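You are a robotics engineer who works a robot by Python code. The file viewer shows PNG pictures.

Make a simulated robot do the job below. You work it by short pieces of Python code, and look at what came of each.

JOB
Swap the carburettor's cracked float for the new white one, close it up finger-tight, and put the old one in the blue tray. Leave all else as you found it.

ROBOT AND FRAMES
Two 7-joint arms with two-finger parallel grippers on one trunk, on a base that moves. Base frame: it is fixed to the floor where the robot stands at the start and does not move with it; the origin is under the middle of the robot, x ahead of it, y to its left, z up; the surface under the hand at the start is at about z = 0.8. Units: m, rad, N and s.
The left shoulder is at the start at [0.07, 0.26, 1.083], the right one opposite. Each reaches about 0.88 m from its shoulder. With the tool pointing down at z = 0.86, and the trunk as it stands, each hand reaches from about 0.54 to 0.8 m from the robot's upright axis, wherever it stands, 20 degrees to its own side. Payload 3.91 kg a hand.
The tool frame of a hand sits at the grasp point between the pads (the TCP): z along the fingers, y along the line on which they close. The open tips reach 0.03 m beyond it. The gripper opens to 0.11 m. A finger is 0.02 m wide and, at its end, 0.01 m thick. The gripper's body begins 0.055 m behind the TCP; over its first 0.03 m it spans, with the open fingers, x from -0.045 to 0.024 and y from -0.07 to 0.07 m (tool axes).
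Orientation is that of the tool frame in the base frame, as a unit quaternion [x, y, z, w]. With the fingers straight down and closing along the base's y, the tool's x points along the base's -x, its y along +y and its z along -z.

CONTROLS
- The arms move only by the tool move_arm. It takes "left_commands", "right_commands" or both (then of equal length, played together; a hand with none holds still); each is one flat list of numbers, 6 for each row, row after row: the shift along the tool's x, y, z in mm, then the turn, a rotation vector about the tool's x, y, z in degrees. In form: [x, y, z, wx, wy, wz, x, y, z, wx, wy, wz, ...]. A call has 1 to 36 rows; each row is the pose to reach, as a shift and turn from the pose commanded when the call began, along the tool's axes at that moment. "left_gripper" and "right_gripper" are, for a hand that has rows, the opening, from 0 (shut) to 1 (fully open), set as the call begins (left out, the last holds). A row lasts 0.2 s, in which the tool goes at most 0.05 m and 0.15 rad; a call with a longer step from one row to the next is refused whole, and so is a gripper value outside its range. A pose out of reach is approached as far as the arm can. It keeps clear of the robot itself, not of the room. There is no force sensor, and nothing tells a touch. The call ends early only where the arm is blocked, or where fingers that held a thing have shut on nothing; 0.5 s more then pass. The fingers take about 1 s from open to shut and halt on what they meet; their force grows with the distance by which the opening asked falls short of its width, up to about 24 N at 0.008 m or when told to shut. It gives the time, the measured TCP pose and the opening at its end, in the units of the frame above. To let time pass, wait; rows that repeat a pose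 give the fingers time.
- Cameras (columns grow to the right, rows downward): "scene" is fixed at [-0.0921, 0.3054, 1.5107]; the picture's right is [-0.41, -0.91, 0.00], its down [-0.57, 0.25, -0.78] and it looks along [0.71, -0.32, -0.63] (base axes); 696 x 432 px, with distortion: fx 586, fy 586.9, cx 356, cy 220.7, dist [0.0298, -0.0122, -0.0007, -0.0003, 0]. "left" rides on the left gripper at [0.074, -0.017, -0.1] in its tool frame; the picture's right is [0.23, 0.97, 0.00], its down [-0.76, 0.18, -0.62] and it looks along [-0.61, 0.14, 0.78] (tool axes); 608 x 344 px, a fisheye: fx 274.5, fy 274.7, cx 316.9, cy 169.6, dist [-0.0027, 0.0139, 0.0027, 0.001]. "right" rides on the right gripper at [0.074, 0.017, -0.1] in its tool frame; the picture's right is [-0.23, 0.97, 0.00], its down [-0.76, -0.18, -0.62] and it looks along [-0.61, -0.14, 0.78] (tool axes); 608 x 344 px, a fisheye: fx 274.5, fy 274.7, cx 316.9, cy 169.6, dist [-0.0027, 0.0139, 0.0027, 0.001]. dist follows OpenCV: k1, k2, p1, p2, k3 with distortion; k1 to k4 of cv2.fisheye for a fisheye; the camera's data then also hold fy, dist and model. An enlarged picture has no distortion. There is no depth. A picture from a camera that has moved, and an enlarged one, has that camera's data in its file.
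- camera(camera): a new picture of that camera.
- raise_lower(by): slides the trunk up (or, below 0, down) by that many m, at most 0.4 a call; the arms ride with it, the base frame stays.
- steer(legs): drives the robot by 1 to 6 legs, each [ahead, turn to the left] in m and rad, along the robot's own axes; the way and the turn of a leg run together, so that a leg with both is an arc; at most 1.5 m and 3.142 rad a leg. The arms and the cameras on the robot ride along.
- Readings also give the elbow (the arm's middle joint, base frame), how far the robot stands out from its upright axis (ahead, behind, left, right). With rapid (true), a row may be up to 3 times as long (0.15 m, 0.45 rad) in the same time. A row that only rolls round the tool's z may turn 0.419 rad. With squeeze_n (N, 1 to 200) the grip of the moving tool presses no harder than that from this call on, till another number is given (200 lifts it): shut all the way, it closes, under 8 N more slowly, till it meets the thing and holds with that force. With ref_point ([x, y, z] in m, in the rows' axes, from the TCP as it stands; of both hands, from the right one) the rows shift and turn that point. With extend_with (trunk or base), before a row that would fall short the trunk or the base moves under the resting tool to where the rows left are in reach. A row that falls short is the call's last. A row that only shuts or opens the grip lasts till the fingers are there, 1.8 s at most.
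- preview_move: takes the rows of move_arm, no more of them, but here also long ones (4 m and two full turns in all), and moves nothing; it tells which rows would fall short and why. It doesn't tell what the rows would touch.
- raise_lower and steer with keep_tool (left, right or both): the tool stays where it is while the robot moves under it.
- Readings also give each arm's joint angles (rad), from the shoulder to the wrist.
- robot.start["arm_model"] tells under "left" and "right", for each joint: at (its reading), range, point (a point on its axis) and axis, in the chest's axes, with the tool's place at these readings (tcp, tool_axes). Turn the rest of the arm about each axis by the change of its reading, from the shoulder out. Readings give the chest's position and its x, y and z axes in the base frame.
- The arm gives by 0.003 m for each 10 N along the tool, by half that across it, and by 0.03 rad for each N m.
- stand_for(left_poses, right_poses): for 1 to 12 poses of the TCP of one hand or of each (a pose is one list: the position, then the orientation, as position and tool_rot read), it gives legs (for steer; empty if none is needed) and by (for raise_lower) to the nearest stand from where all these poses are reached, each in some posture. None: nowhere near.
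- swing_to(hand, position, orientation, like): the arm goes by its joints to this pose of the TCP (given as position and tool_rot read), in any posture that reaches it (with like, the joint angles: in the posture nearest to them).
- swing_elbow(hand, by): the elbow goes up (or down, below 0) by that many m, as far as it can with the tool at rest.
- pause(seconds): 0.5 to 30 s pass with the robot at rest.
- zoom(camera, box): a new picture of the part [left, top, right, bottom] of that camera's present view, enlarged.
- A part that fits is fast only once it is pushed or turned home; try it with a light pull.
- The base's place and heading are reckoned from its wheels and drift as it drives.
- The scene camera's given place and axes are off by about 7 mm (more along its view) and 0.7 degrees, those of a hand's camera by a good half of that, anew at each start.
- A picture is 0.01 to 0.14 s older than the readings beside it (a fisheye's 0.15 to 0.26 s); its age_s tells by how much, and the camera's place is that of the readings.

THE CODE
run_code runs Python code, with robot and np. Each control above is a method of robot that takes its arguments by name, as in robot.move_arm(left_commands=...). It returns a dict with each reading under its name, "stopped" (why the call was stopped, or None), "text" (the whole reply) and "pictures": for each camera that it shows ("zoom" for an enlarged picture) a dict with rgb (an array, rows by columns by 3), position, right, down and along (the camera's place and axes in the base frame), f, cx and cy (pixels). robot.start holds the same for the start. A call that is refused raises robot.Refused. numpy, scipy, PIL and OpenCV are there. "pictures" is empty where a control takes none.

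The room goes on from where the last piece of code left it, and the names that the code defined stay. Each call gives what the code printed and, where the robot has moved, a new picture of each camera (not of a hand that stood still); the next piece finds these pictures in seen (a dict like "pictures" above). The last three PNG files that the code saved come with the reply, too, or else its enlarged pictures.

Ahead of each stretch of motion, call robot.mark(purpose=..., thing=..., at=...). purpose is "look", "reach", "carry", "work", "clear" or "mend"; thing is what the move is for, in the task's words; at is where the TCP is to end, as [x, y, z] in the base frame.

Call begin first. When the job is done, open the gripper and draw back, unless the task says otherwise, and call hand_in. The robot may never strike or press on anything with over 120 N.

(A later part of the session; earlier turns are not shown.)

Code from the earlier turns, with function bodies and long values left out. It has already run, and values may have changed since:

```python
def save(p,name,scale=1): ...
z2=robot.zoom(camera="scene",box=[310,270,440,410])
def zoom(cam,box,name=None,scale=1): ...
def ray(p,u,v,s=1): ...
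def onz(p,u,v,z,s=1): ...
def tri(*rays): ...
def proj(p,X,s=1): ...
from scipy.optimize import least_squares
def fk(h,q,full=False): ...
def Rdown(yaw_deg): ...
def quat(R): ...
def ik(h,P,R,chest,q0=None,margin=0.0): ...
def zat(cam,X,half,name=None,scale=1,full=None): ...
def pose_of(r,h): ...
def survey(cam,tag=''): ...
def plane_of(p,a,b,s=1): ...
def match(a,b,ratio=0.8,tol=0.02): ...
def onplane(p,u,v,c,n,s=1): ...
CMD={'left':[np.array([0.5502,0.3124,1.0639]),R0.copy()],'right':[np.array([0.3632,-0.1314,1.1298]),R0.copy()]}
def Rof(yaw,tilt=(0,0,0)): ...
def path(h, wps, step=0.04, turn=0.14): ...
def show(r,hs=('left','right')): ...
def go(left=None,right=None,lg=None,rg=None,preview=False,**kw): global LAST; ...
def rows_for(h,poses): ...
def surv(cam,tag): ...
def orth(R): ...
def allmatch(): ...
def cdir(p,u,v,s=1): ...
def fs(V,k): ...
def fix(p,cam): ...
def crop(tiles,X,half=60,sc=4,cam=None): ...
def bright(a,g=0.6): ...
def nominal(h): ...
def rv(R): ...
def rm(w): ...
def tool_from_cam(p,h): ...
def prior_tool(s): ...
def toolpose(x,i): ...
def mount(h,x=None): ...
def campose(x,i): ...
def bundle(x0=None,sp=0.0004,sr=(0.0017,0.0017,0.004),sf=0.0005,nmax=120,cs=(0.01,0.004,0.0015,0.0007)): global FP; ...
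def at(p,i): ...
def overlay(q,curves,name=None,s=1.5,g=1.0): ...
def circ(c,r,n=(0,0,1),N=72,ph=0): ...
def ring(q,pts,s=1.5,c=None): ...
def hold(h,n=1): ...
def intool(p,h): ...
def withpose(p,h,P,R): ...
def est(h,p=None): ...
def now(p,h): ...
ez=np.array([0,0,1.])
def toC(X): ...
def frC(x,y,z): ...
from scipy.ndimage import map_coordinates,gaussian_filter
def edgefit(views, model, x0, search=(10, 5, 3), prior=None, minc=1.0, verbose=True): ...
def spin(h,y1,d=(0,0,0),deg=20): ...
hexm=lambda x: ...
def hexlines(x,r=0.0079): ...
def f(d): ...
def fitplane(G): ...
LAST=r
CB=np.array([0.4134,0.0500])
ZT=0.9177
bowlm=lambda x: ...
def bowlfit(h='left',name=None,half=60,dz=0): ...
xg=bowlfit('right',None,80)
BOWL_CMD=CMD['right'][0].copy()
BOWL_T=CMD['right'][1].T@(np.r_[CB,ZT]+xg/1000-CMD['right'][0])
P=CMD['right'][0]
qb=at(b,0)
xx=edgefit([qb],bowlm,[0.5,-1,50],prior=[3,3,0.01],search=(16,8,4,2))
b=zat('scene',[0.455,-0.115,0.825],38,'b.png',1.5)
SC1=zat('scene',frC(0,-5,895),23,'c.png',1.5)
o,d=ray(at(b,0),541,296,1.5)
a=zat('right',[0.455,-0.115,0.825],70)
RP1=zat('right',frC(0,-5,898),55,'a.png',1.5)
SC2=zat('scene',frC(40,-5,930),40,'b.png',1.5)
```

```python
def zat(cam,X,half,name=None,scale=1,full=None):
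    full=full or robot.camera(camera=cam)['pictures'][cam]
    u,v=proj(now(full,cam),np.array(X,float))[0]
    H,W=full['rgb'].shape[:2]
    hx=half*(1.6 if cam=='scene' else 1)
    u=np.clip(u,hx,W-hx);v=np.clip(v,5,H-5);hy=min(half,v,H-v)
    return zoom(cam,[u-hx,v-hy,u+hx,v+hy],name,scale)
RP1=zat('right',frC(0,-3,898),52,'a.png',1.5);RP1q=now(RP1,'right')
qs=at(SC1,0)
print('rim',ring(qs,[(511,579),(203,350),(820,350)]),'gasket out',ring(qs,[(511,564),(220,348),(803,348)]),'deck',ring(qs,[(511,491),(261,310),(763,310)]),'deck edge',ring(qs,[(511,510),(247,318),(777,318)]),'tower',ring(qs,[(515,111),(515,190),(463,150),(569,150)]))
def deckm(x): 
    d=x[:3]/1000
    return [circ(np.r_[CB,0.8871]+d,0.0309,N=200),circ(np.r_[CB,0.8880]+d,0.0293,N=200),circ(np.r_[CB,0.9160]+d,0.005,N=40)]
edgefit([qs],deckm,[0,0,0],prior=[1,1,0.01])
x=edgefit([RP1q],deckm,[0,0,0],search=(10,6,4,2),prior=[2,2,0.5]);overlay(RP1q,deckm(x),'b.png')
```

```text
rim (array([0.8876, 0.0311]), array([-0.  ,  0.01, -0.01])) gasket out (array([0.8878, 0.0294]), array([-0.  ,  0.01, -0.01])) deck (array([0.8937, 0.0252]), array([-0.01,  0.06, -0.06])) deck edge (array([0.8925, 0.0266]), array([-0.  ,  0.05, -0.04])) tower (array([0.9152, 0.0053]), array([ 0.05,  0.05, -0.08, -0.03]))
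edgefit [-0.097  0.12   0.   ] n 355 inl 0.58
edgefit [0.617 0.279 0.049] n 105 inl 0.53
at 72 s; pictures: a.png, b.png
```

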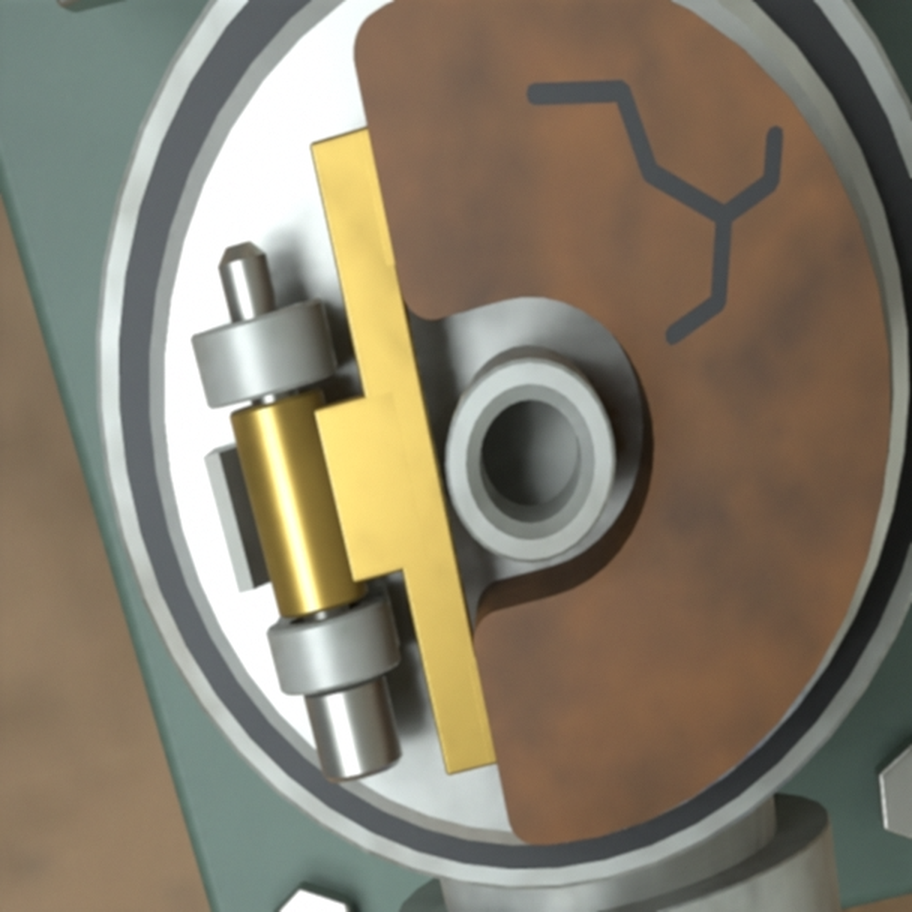

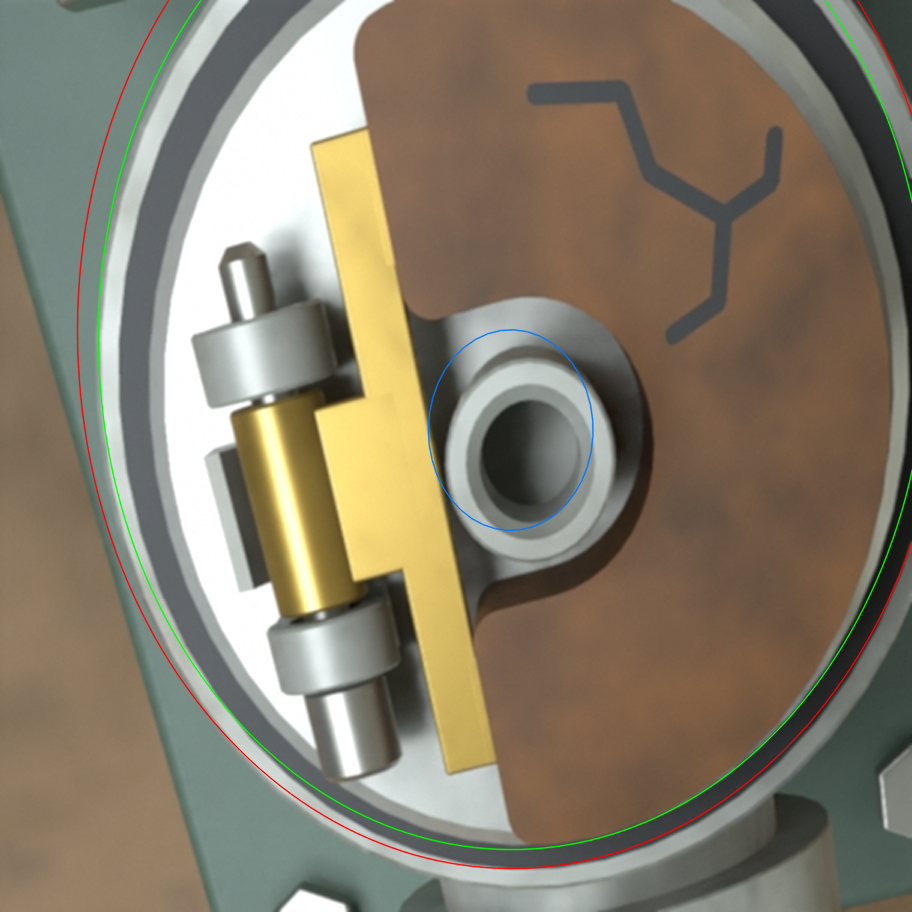

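```python
DK=np.array([887.6,31.05,887.8,29.4,893.7,25.2,892.5,26.6,915.2,5.25])
def deckm(x,D=None):
    D=DK if D is None else D;d=x[:3]/1000
    return [circ(np.r_[CB,D[k]/1000]+d,D[k+1]/1000,N=160 if D[k+1]>10 else 70) for k in range(0,len(D),2)]
def coarse(q,model,x0,rng=3.0,st=0.2):
    g=q['rgb'].astype(float);m=np.sqrt(sum(gaussian_filter(g[...,k],1.5,order=o)**2 for k in range(3) for o in ((0,1),(1,0))));m=np.minimum(m,8)
    pts=np.vstack(model(np.array(x0,float)));best=(-1,)
    for dx in np.arange(-rng,rng+1e-6,st):
        for dy in np.arange(-rng,rng+1e-6,st):
            uv=proj(q,pts+[dx/1000,dy/1000,0]);s=map_coordinates(m,[uv[:,1],uv[:,0]],order=1).sum()
            if s>best[0]:best=(s,dx,dy)
    x=np.array(x0,float);x[:2]+=best[1:];return x
def locate(p,h,model=None,pz=0.3):
    model=model or deckm
    P,R=est(h,p);q=withpose(p,h,P,R)
    x=edgefit([q],model,coarse(q,model,[0,0,0]),search=(5,3,2),prior=[2,2,pz])
    P=P-x/1000;print(h,'true TCP (carb)',toC(P).round(2),'minus cmd',(toC(P)-toC(CMD[h][0])).round(2))
    return withpose(p,h,P,R),P,R
q1,P1,R1=locate(RP1,'right')
overlay(q1,deckm(np.zeros(3)),'a.png')
for n,ua,ub in [('bar -X front top',(311,145),(469,389)),('bar +X front top',(448,774),(704,191)),('inner corner -X',(366,396),(558,319)),('inner +X',(403,569),(623,261)),('pin tip',(239,243),(547,412)),('crack end',(534,94),(371,270)),('crack end2',(673,338),(412,170)),('crack3',(776,133),(302,178)),('tower',(531,460),(515.5,150.5)),('cradle -X front top',(206,457),(654,384)),('cradle +X front top',(239,590),(706,340))]:
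    X,e=tri(ray(q1,*ua,1.5),ray(qs,*ub,1.5));print(n,toC(X).round(2),e)
for n,u,z in [('head end front',(329,778),899),('head end back',(401,757),899),('head root front',(306,696),899),('head root back',(384,676),899),('post+ a',(283,692),899),('post+ b',(400,659),899),('post+ c',(267,629),899),('post- a',(191,339),899),('post- b',(326,304),899),('post- c',(210,405),899),('tube a',(231,415),899),('tube b',(281,616),899),('shank a',(220,268),899),('shank b',(266,255),899),('float face -X',(357,68),909),('float face +X',(513,828),909),('float +X max',(575,840),909),('float back',(891,400),909),('slot',(653,440),909)]:
    print(n,toC(onz(q1,*u,z/1000,1.5)).round(2))
qq=at(SC2,0);print('finger',proj(qq,[P1+R1@np.array([sx*0.00956,sy*(0.015+0.0008),0.03]) for sx,sy in((1,1),(-1,1),(1,-1))],1.5),[(560,208),(628,153),(710,293)])
```

```text
edgefit [ 2.077 -1.097 -1.05 ] n 331 inl 0.86
right true TCP (carb) [ 60.22 -16.76 976.54] minus cmd [-1.78 -0.76  1.54]
bar -X front top [-18.12  -9.59 902.66] [0.14, 0.14]
bar +X front top [ 17.88 -10.08 902.19] [0.1, 0.1]
inner corner -X [ -5.01  -9.87 902.07] [0.0, 0.0]
inner +X [  4.92 -10.01 902.43] [0.02, 0.02]
pin tip [-14.38 -15.91 900.79] [0.26, 0.26]
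crack end [-16.96   4.23 908.85] [0.01, 0.01]
crack end2 [ -3.68  10.16 908.32] [0.05, 0.05]
crack3 [-11.84  17.8  908.39] [0.11, 0.11]
tower [ -0.02   0.09 915.16] [0.06, 0.06]
cradle -X front top [ -4.21 -21.46 900.41] [0.0, 0.0]
cradle +X front top [  3.67 -21.68 900.37] [0.01, 0.01]
head end front [ 16.73 -19.05 899.  ]
head end back [ 16.62 -13.48 899.  ]
head root front [ 11.2  -19.17 899.  ]
head root back [ 11.28 -13.3  899.  ]
post+ a [ 10.57 -20.72 899.  ]
post+ b [ 10.51 -11.9  899.  ]
post+ c [  6.52 -20.66 899.  ]
post- a [-10.55 -20.56 899.  ]
post- b [-10.25 -11.3  899.  ]
post- c [ -6.85 -20.47 899.  ]
tube a [ -6.   -19.26 899.  ]
tube b [  5.98 -19.45 899.  ]
shank a [-13.65 -17.51 899.  ]
shank b [-13.59 -14.38 899.  ]
float face -X [-20.48  -5.62 909.  ]
float face +X [ 21.14  -6.01 909.  ]
float +X max [ 22.92  -1.9  909.  ]
float back [  2.61  22.96 909.  ]
slot [  1.17   7.9  909.  ]
finger [[559.6665 209.4351]
 [626.5996 153.167 ]
 [706.4985 292.7128]] [(560, 208), (628, 153), (710, 293)]
at 72 s; pictures: a.png
```

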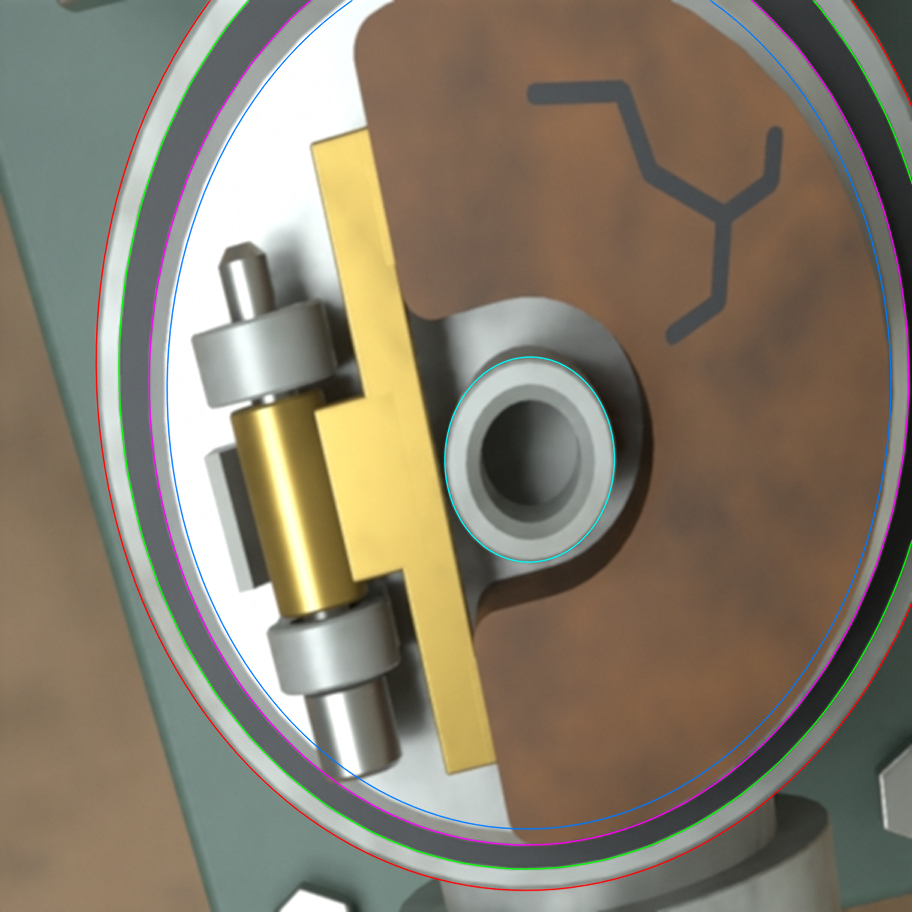

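```python
# carb axis from the plate's screws and edges in the scene picture
qp=at(z2['pictures']['zoom'],0)
A=[onz(qp,*u,0.8095) for u in [(213,283),(328,369),(475,226)]];print(np.degrees(np.arctan2(*(A[0]-A[1])[1::-1])),np.degrees(np.arctan2(*(A[2]-A[1])[1::-1]))+90)
A=[onz(qp,*u,0.8055) for u in [(179,292),(329,405),(507,229)]];print(np.degrees(np.arctan2(*(A[0]-A[1])[1::-1])),np.degrees(np.arctan2(*(A[2]-A[1])[1::-1]))+90)
A=[onz(qs,*u,0.9023,1.5) for u in [(469,389),(704,191)]];print(np.degrees(np.arctan2(*(A[1]-A[0])[1::-1]))+90)
robot.mark(purpose='reach',thing="tip of the float's hinge pin",at=frC(-30,-29.5,927).tolist())
W=path('right',[(frC(10,-25,972),),(frC(-24,-29.5,957),),(frC(-30,-29.5,940),None,None,0.012),(frC(-30,-29.5,927),None,None,0.007)])
go(right=W,preview=True)
go(right=W,rg=0.014)
a=zat('right',frC(0,-5,898),70,'a.png',1.5);q,P,R=locate(a,'right')
b=zat('scene',frC(-10,-15,900),28,'b.png',1.5)
```

```text
23.99246118417092 24.190662650611685
24.293646277745154 24.134858413974285
23.191964322844925
7 rows: every row is in reach
t 73.3 stopped None chest [0.0313, -0.0002, 1.083]
right [0.3754 0.0652 0.9271] err mm [1.3 0.1 0.1] rot err deg [ 0.1  -0.06 -0.  ] w 0.0144 q [2.107, -0.18, -1.714, 1.958, -1.138, 0.391, -1.381]
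edgefit [ 0.93  -0.756 -1.371] n 338 inl 0.55
right true TCP (carb) [-30.57 -29.68 928.7 ] minus cmd [-0.57 -0.18  1.7 ]
at 73 s; pictures: scene, right, a.png, b.png
```

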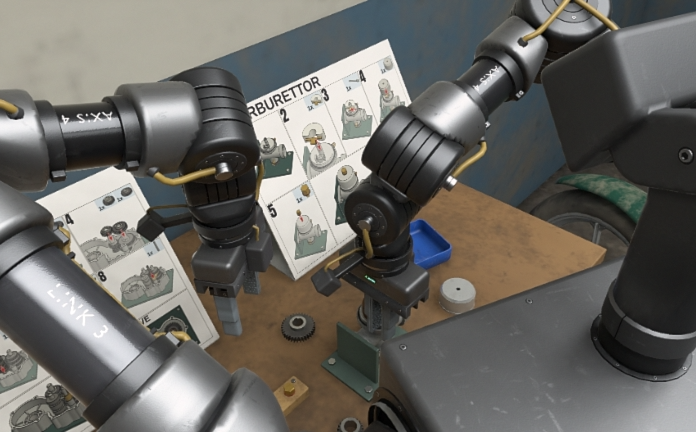

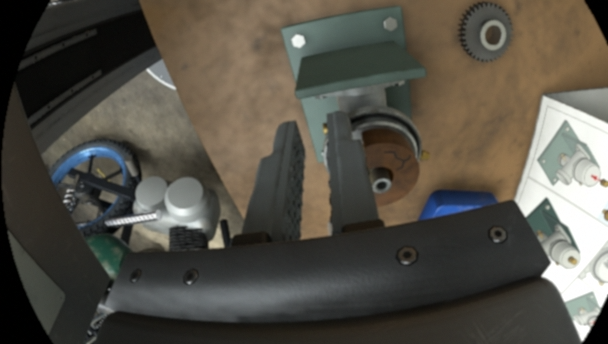

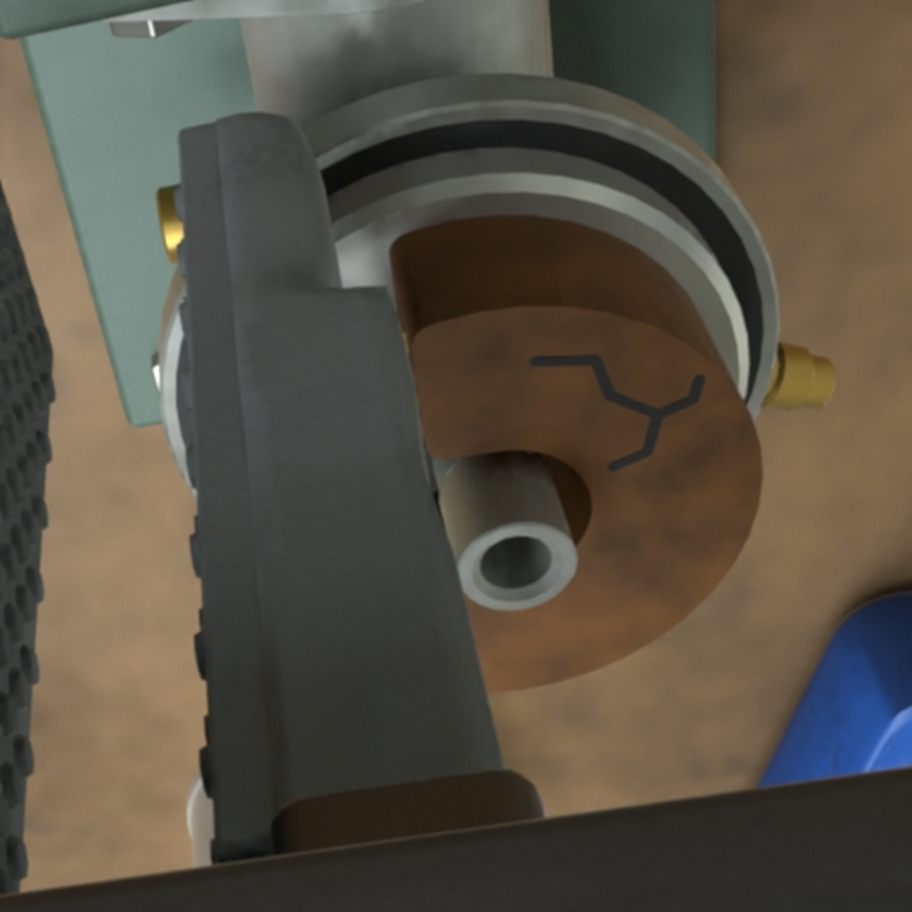

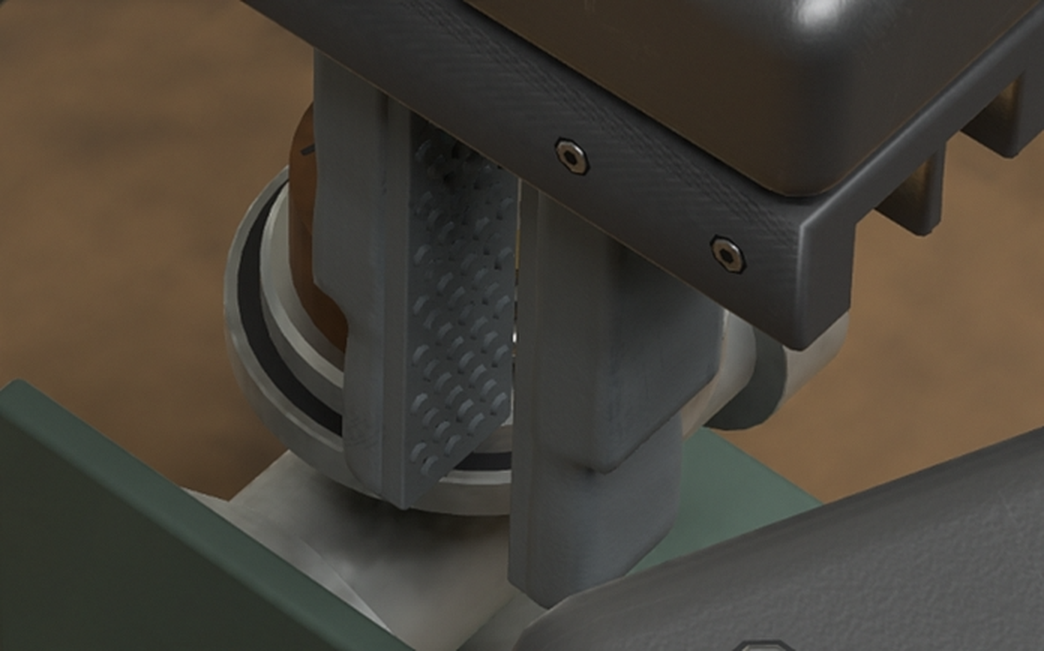

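```python
ey=np.array([np.cos(np.radians(24.15)),np.sin(np.radians(24.15)),0]);ex=np.array([ey[1],-ey[0],0]);RC=np.stack([ex,ey,ez],1)
def sc(b):
    q=at(b,0);q['position']=q['position']+SCOFF;return q
SCOFF=np.zeros(3)
x=edgefit([at(SC1,0)],deckm,[0,0,0],search=(4,2),prior=[1,1,0.001]);SCOFF=-x/1000
def locate2(a,b,h,clicks,model=None,w=None):
    q,P,R=locate(a,h,model,pz=0.5);w=LAST[h+'_gripper_width'] if w is None else w
    d=q['position']-frC(0,0,897);d/=d[2];qb=sc(b)
    f=lambda t:np.concatenate([proj(qb,P+d*t[0]/1000+R@np.array([sx*0.00956,sy*(w/2+0.0005),0.03]),1.5)[0]-[u,v] for sx,sy,u,v in clicks]+[t*3])
    s=least_squares(f,[0.]);P=P+d*s.x[0]/1000
    print('   with scene:',toC(P).round(2),'minus cmd',(toC(P)-toC(CMD[h][0])).round(2),'res px',s.fun.round(1))
    return withpose(a,h,P,R),P,R
q,P,R=locate2(a,b,'right',[(1,1,408,510),(-1,1,511,418),(1,-1,509,580)])
off=P-CMD['right'][0]
robot.mark(purpose='work',thing="float's hinge pin, pushed out by its tip",at=frC(-20,-29.3,897+30).tolist())
go(right=path('right',[(frC(-26,-29.3,927)-off,-66.1,None,0.003),(frC(-19.8,-29.3,927)-off,None,None,0.0013)]))
a=zat('right',frC(0,-5,898),70,'a.png',1.5);q,P,R=locate(a,'right')
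b=zat('scene',frC(-10,-15,900),28,'b.png',1.5)
```

```text
edgefit [ 0.076  0.017 -0.   ] n 531 inl 0.71
edgefit [ 0.93  -0.756 -1.371] n 338 inl 0.55
right true TCP (carb) [-30.39 -29.87 928.7 ] minus cmd [-0.57 -0.18  1.7 ]
   with scene: [-29.46 -29.76 927.56] minus cmd [ 0.36 -0.08  0.56] res px [-1.4  0.6  0.1 -1.6 -0.7 -1.3 -3.4]
t 75.0 stopped None chest [0.0311, 0.0003, 1.083]
right [0.3793 0.0568 0.9275] err mm [0.8 0.4 1.1] rot err deg [ 0.23 -0.28  0.02] w 0.0146 q [2.103, -0.157, -1.721, 1.972, -1.14, 0.386, -1.386]
edgefit [ 0.82  -0.698 -0.173] n 357 inl 0.68
right true TCP (carb) [-21.18 -28.69 927.29] minus cmd [-1.02  0.53  0.85]
at 75 s; pictures: scene, right, a.png, b.png
```

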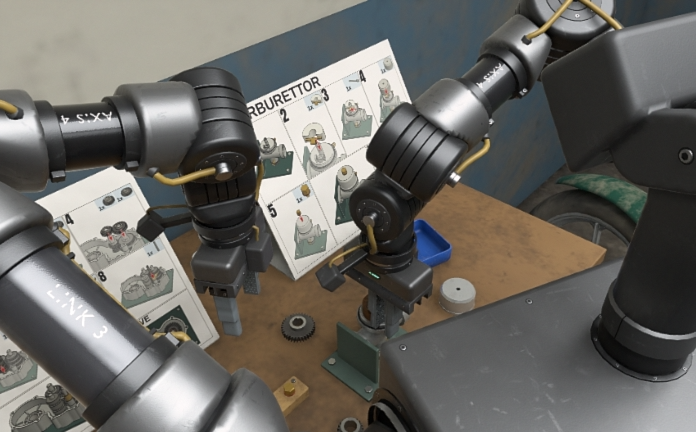

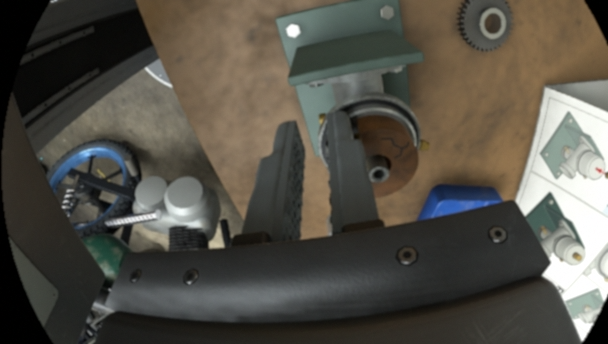

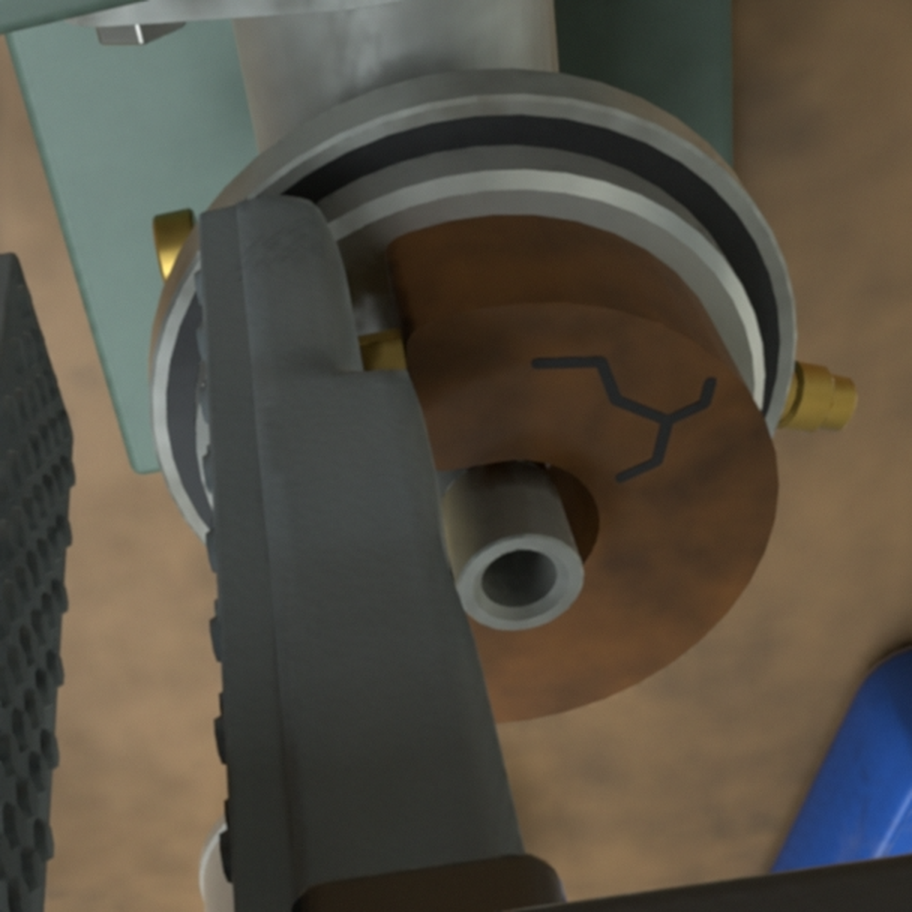

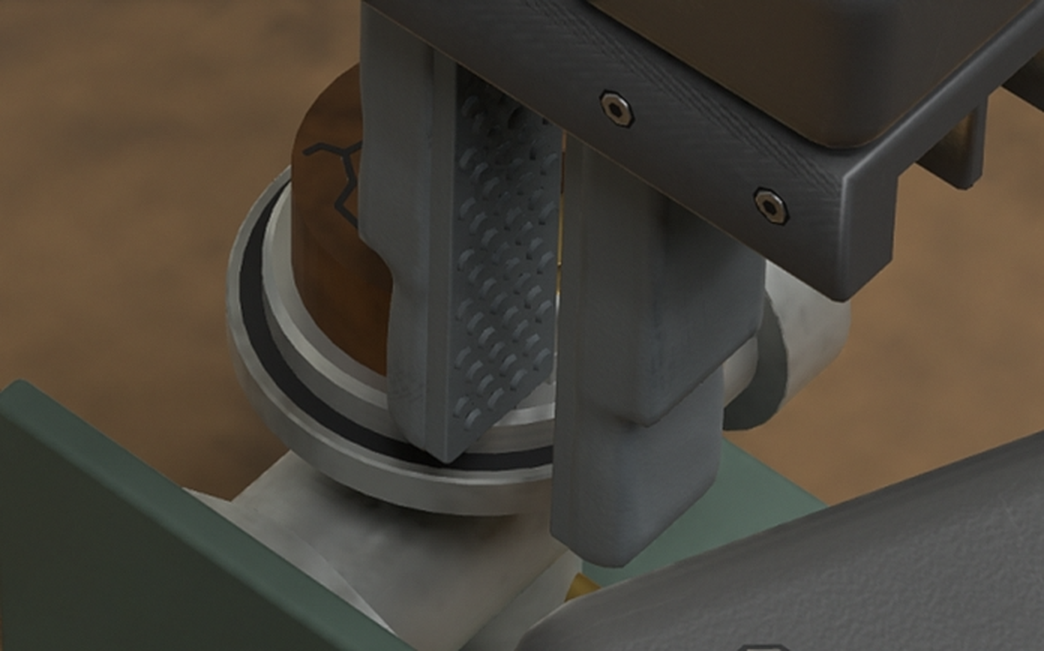

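```python
q,P,R=locate2(a,b,'right',[(1,1,449,463),(-1,1,553,372),(1,-1,550,533)])
Pc=CMD['right'][0];extra=max(0,-20.0-toC(P)[0]);print(extra)
robot.mark(purpose='work',thing="float's hinge pin, pushed out by its tip",at=(Pc+ex*extra/1000).tolist())
go(right=path('right',[(Pc+ex*(extra+0.3)/1000,)]))
a=zat('right',frC(0,-5,898),70);q,P,R=locate(a,'right')
robot.mark(purpose='reach',thing="head of the float's hinge pin",at=frC(24.8,-20.9,927).tolist())
go(right=path('right',[(frC(-24,-29.5,930),),(frC(-23,-29,946),None,None,0.009),(frC(0,-25,952),-84),(frC(24.8,-20.9,945),-101.1)]))
a=zat('right',frC(5,-8,898),60,'a.png',1.5);q,P,R=locate(a,'right')
b=zat('scene',frC(8,-12,903),25,'b.png',1.5)
```

```text
edgefit [ 0.819 -0.698 -0.171] n 357 inl 0.68
right true TCP (carb) [-21.18 -28.69 927.29] minus cmd [-1.02  0.53  0.85]
   with scene: [-20.84 -28.66 926.83] minus cmd [-0.68  0.57  0.39] res px [-1.7  2.7 -1.5  1.8 -0.9  1.5 -1.4]
0.8377239896011801
t 75.5 stopped None chest [0.029, 0.0005, 1.0835]
right [0.3793 0.0566 0.9275] err mm [0.3 1.2 1.1] rot err deg [ 0.29 -0.19  0.18] w 0.0147 q [2.101, -0.154, -1.721, 1.976, -1.138, 0.382, -1.388]
edgefit [ 0.586 -0.922 -0.186] n 363 inl 0.67
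right true TCP (carb) [-21.13 -28.74 927.35] minus cmd [-2.11  0.48  0.91]
t 77.6 stopped None chest [0.0318, 0.0003, 1.0839]
right [0.4057 0.0183 0.9436] err mm [ 1.2 -0.5 -1.4] rot err deg [ 0.15 -0.18 -0.35] w 0.0145 q [2.096, -0.035, -1.705, 2.002, -1.201, 0.407, -0.864]
edgefit [ 1.605 -1.15  -0.972] n 427 inl 0.67
right true TCP (carb) [ 23.43 -22.   945.18] minus cmd [-1.37 -1.1   0.18]
at 78 s; pictures: scene, right, a.png, b.png
```

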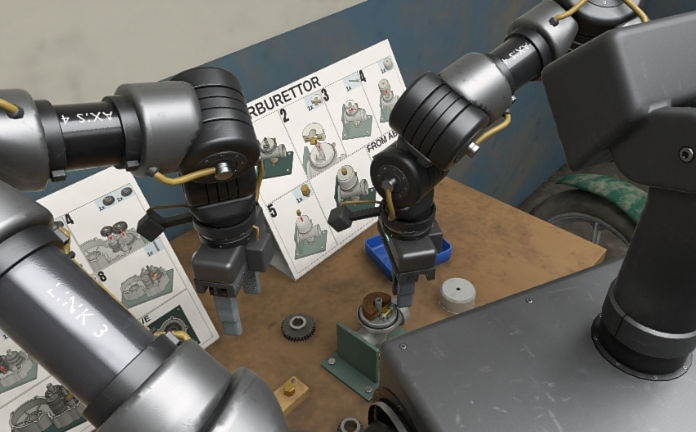

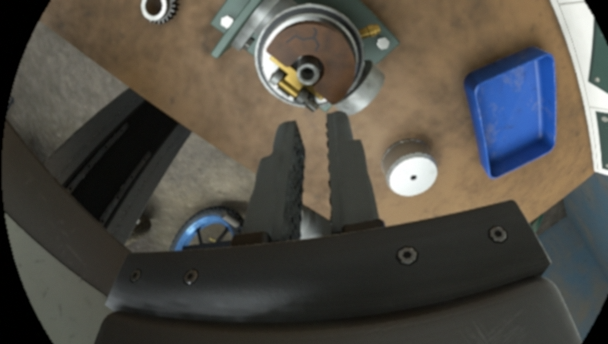

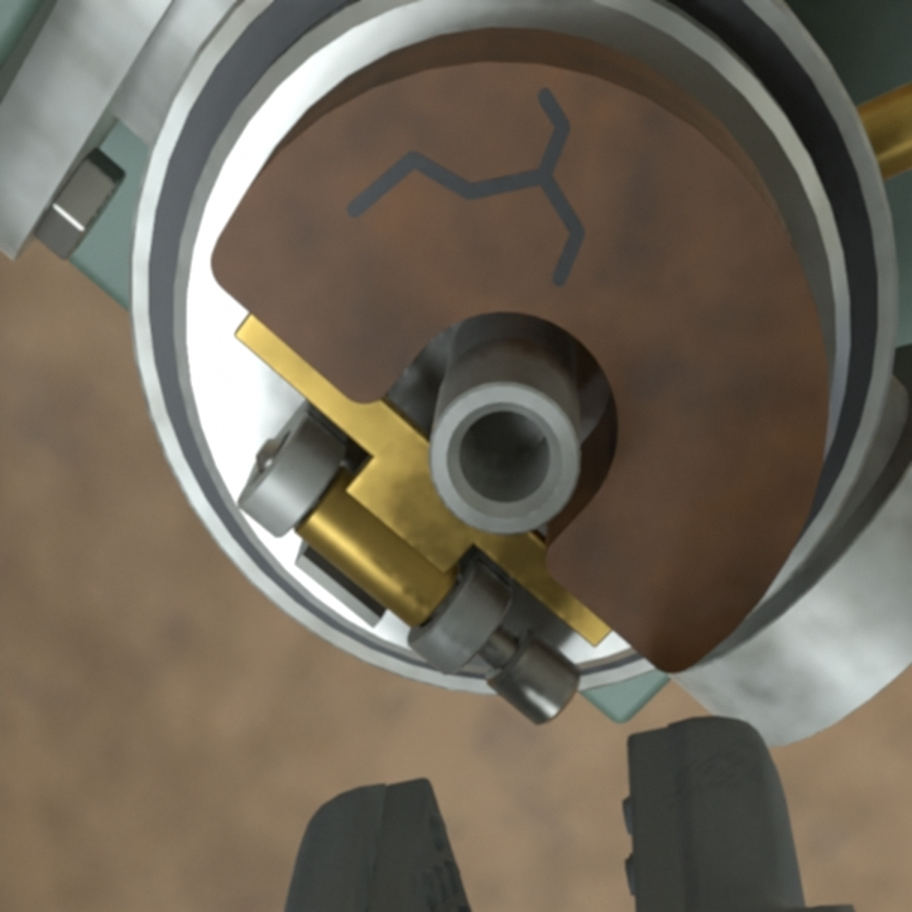

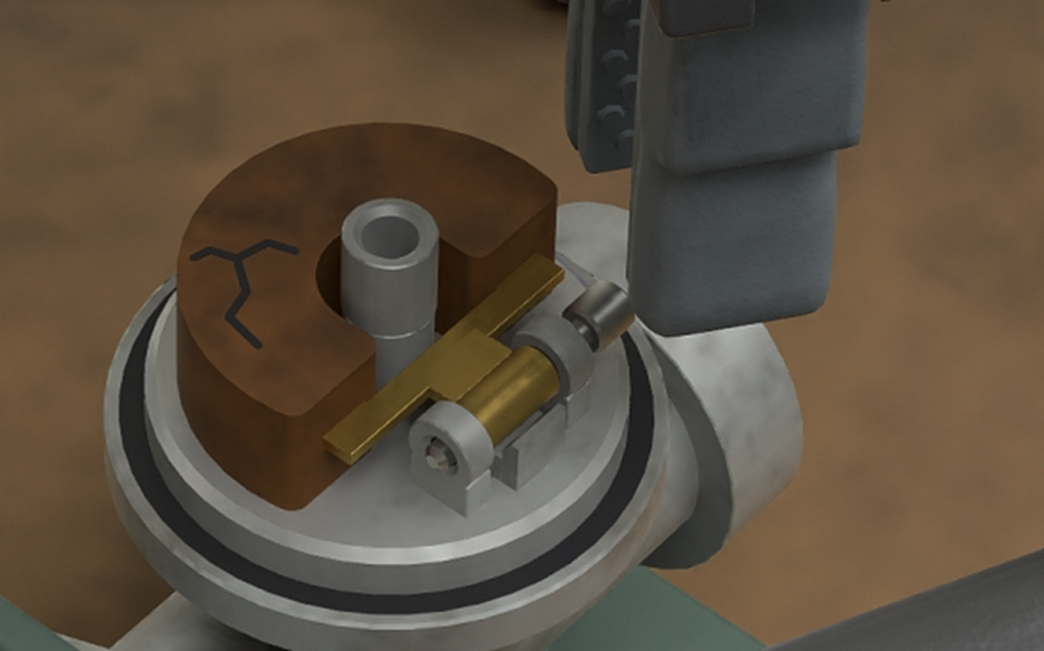

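```python
q,P,R=locate2(a,b,'right',[(1,1,591,173),(1,-1,629,300)])
qb=sc(b)
for n,u in [('end front',(534,722)),('end back',(580,675)),('root front',(486,681)),('root back',(530,633)),('tip',(264,457)),('post- a',(238,503)),('post- b',(278,537)),('post- c',(306,402)),('post+ a',(408,640)),('post+ b',(443,673)),('post+ c',(512,587)),('tube',(295,530)),('tube2',(413,626))]:
    print(n,toC(onz(q,*u,0.9005,1.5)).round(2))
print('tip',toC(tri(ray(q,263,457,1.5),ray(qb,435,456,1.5))[0]))
print('bar',toC(tri(ray(q,595,645,1.5),ray(qb,565,271,1.5))[0]),toC(tri(ray(q,234,335,1.5),ray(qb,349,454,1.5))[0]))
psi=np.radians(35);uu=np.array([np.cos(psi),-np.sin(psi)]);nn=np.array([np.sin(psi),np.cos(psi)])
for u in [(652,664),(666,672),(680,671),(700,660),(740,630)]:
    X=toC(onz(q,*u,0.9085,1.5));print('float',X.round(1),X[:2]@uu)
def cyl(q,A,B,r,n=12):
    A=np.array(A);B=np.array(B);d=(B-A)/np.linalg.norm(B-A);v=q['position']-(A+B)/2;s=np.cross(d,v);s/=np.linalg.norm(s)
    return [np.linspace(A+s*r*k,B+s*r*k,n) for k in (-1,1)]
def fbox(P,R,w): return [np.array([P+R@np.array([x,sy*y,0.03]) for x,y in [(.01,w/2),(.01,w/2+.01),(-.01,w/2+.01),(-.01,w/2),(.01,w/2)]]) for sy in(1,-1)]
def posts(y=-16,z=900.5,r=4.5): return [circ(frC(x,y,z),r/1000,ex,40) for x in (-10.5,-6.5,6.5,10.5)]
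def pinm(q,xe,y=-16,z=900.5): return [circ(frC(xe,y,z),0.0028,ex,30),circ(frC(xe-6,y,z),0.0028,ex,30)]+cyl(q,frC(xe-6,y,z),frC(xe-31,y,z),0.0015)
overlay(q,posts()+pinm(q,20),'a.png',g=0.7);overlay(qb,posts()+pinm(qb,20)+fbox(P,R,0.0145),'b.png',g=0.7);
```

```text
edgefit [ 1.605 -1.15  -0.972] n 427 inl 0.67
right true TCP (carb) [ 23.43 -22.   945.18] minus cmd [-1.37 -1.1   0.18]
   with scene: [ 23.68 -22.35 943.75] minus cmd [-1.12 -1.45 -1.25] res px [ -5.5  13.   -4.5 -11.2  -4.3]
end front [ 18.85 -19.21 900.5 ]
end back [ 18.95 -13.46 900.5 ]
root front [ 13.44 -19.   900.5 ]
root back [ 13.46 -13.39 900.5 ]
tip [-11.09 -15.97 900.5 ]
post- a [-10.56 -20.22 900.5 ]
post- b [ -6.65 -20.39 900.5 ]
post- c [-11.08 -10.52 900.5 ]
post+ a [  6.35 -20.42 900.5 ]
post+ b [ 10.31 -20.8  900.5 ]
post+ c [  9.85 -11.38 900.5 ]
tube [ -5.97 -19.05 900.5 ]
tube2 [  5.91 -19.2  900.5 ]
tip [-11.1779 -15.8667 900.9334]
bar [ 17.6518 -10.1194 902.3528] [-17.9401  -9.5571 902.2387]
float [ 20.1  -6.3 908.5] 20.039673781393173
float [ 21.3  -6.1 908.5] 20.950144252898397
float [ 22.1  -5.3 908.5] 21.127675473619185
float [ 22.6  -3.6 908.5] 20.600794417930913
float [ 23.2   0.2 908.5] 18.9206978418237
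at 78 s; pictures: a.png, b.png
```

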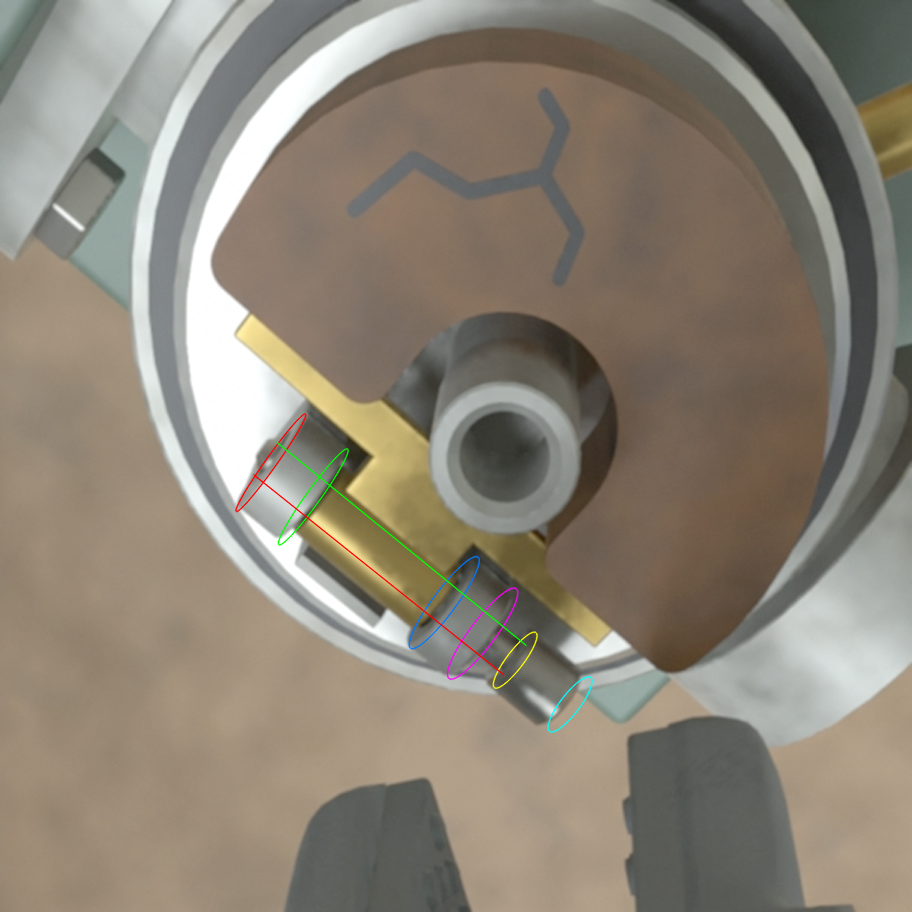

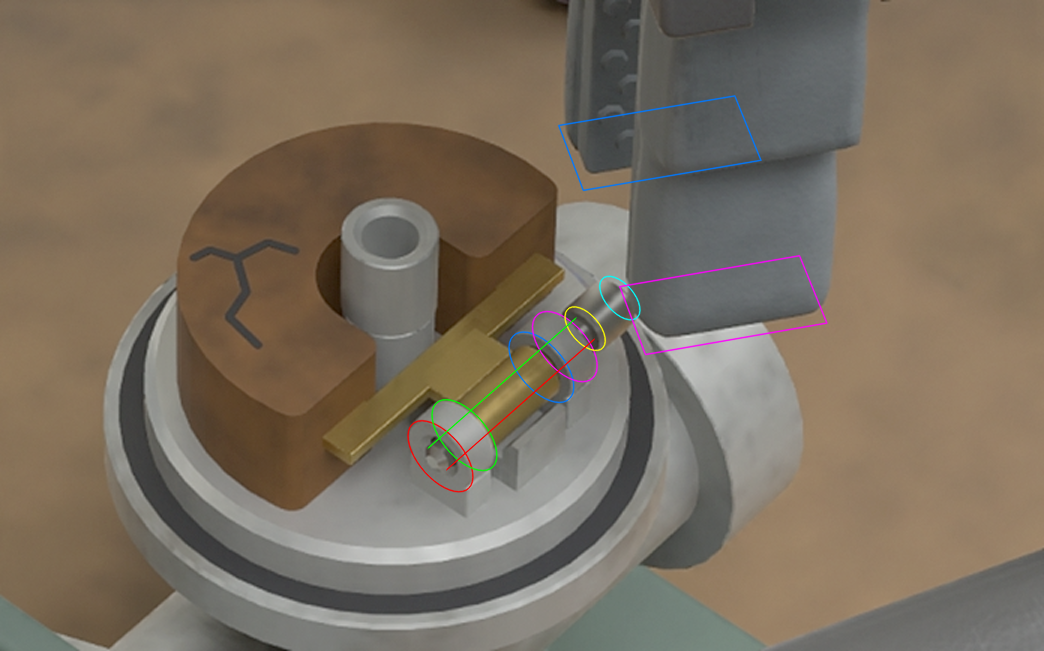

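```python
q,P,R=locate2(a,b,'right',[(1,1,591,173),(1,-1,627,277)])
off=P-CMD['right'][0]
Aq=np.array([19.2,-13.4]);n0=(Aq@nn+np.array([13.6,-19.1])@nn)/2;print(Aq@uu,n0)
def un(u0,n_,z): return frC(*((u0+10)*uu+n_*nn),z)
robot.mark(purpose='reach',thing="head of the float's hinge pin",at=un(22,n0,927.3).tolist())
go(right=path('right',[(un(23.5,n0,940)-off,None,None,0.004),(un(23.2,n0,930)-off,None,None,0.004),(un(22.0,n0,927.0)-off,None,None,0.002)]))
a=zat('right',frC(5,-8,898),60,'a.png',1.5);q,P,R=locate(a,'right');print('u0',toC(P)[:2]@uu-10,'n',toC(P)[:2]@nn)
b=zat('scene',frC(8,-12,903),25,'b.png',1.5)
overlay(q,fbox(P,R,0.0145),'a.png',g=0.7);overlay(sc(b),fbox(P,R,0.0145),'b.png',g=0.7);
```

```text
edgefit [ 1.605 -1.15  -0.972] n 427 inl 0.67
right true TCP (carb) [ 23.43 -22.   945.18] minus cmd [-1.37 -1.1   0.18]
   with scene: [ 23.43 -22.   945.18] minus cmd [-1.37 -1.1   0.18] res px [-9.   3.3 -6.   2.2 -0. ]
23.41364349745266 -3.9045671635389625
t 79.3 stopped None chest [0.0315, 0.0005, 1.0839]
right [0.408  0.0178 0.9267] err mm [ 2.9 -0.7 -0.1] rot err deg [-0.02 -0.16  0.07] w 0.0145 q [2.061, -0.045, -1.73, 2.004, -1.194, 0.365, -0.866]
edgefit [ 0.96   0.637 -1.383] n 315 inl 0.7
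right true TCP (carb) [ 26.17 -20.52 928.14] minus cmd [ 0.83 -0.07  1.32]
u0 23.210655868931966 n -1.7975427627424043
at 79 s; pictures: scene, right, a.png, b.png
```

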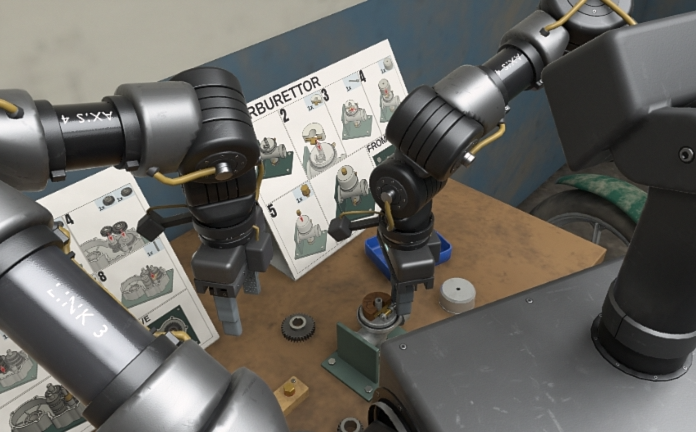

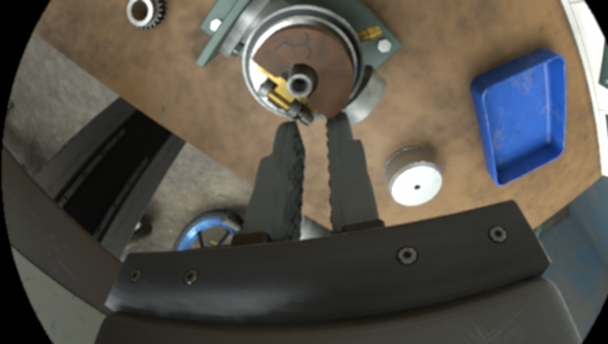

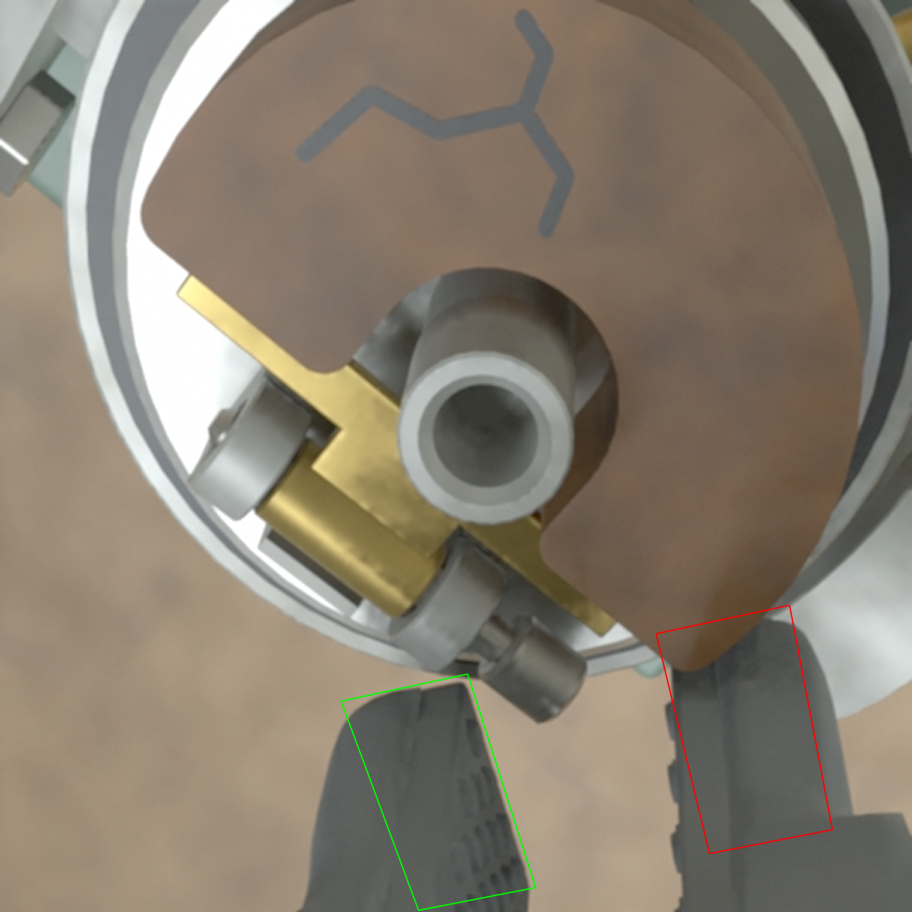

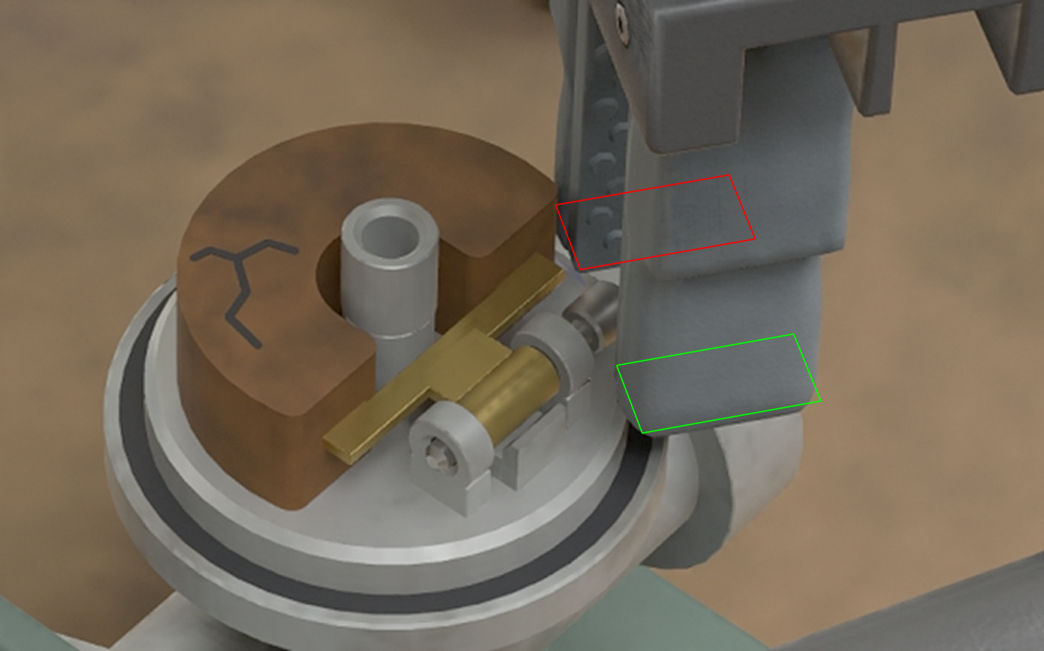

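```python
q,P,R=locate2(a,b,'right',[(1,1,582,273),(1,-1,617,378)]);print('u0',toC(P)[:2]@uu-10,'n',toC(P)[:2]@nn)
off=P-CMD['right'][0]
robot.mark(purpose='reach',thing="head of the float's hinge pin",at=un(21.6,n0,927.3).tolist())
go(right=path('right',[(un(21.5,n0,927.0)-off,None,None,0.0015)]))
a=zat('right',frC(5,-8,898),60,'a.png',1.5);q,P,R=locate(a,'right');print('u0',toC(P)[:2]@uu-10,'n',toC(P)[:2]@nn)
b=zat('scene',frC(8,-12,903),25,'b.png',1.5)
overlay(q,fbox(P,R,0.0145),'a.png',g=0.7);overlay(sc(b),fbox(P,R,0.0145),'b.png',g=0.7);
```

```text
edgefit [ 0.96   0.637 -1.384] n 315 inl 0.7
right true TCP (carb) [ 26.17 -20.52 928.14] minus cmd [ 0.83 -0.07  1.32]
   with scene: [ 26.34 -20.8  927.18] minus cmd [ 1.   -0.34  0.36] res px [ 3.  -1.4  6.9 -4.  -2.9]
u0 23.504670574476847 n -1.9290701660026692
t 79.9 stopped None chest [0.0314, 0.0007, 1.0839]
right [0.4061 0.0208 0.9261] err mm [ 2.6 -0.1 -0.5] rot err deg [-0.02 -0.16  0.07] w 0.0145 q [2.061, -0.051, -1.728, 2.004, -1.194, 0.363, -0.86]
edgefit [ 0.605  0.969 -0.009] n 306 inl 0.69
right true TCP (carb) [ 23.87 -20.91 926.92] minus cmd [1.31 0.01 0.28]
u0 21.54835131446133 n -3.4384282522782863
at 80 s; pictures: scene, a.png, b.png
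```

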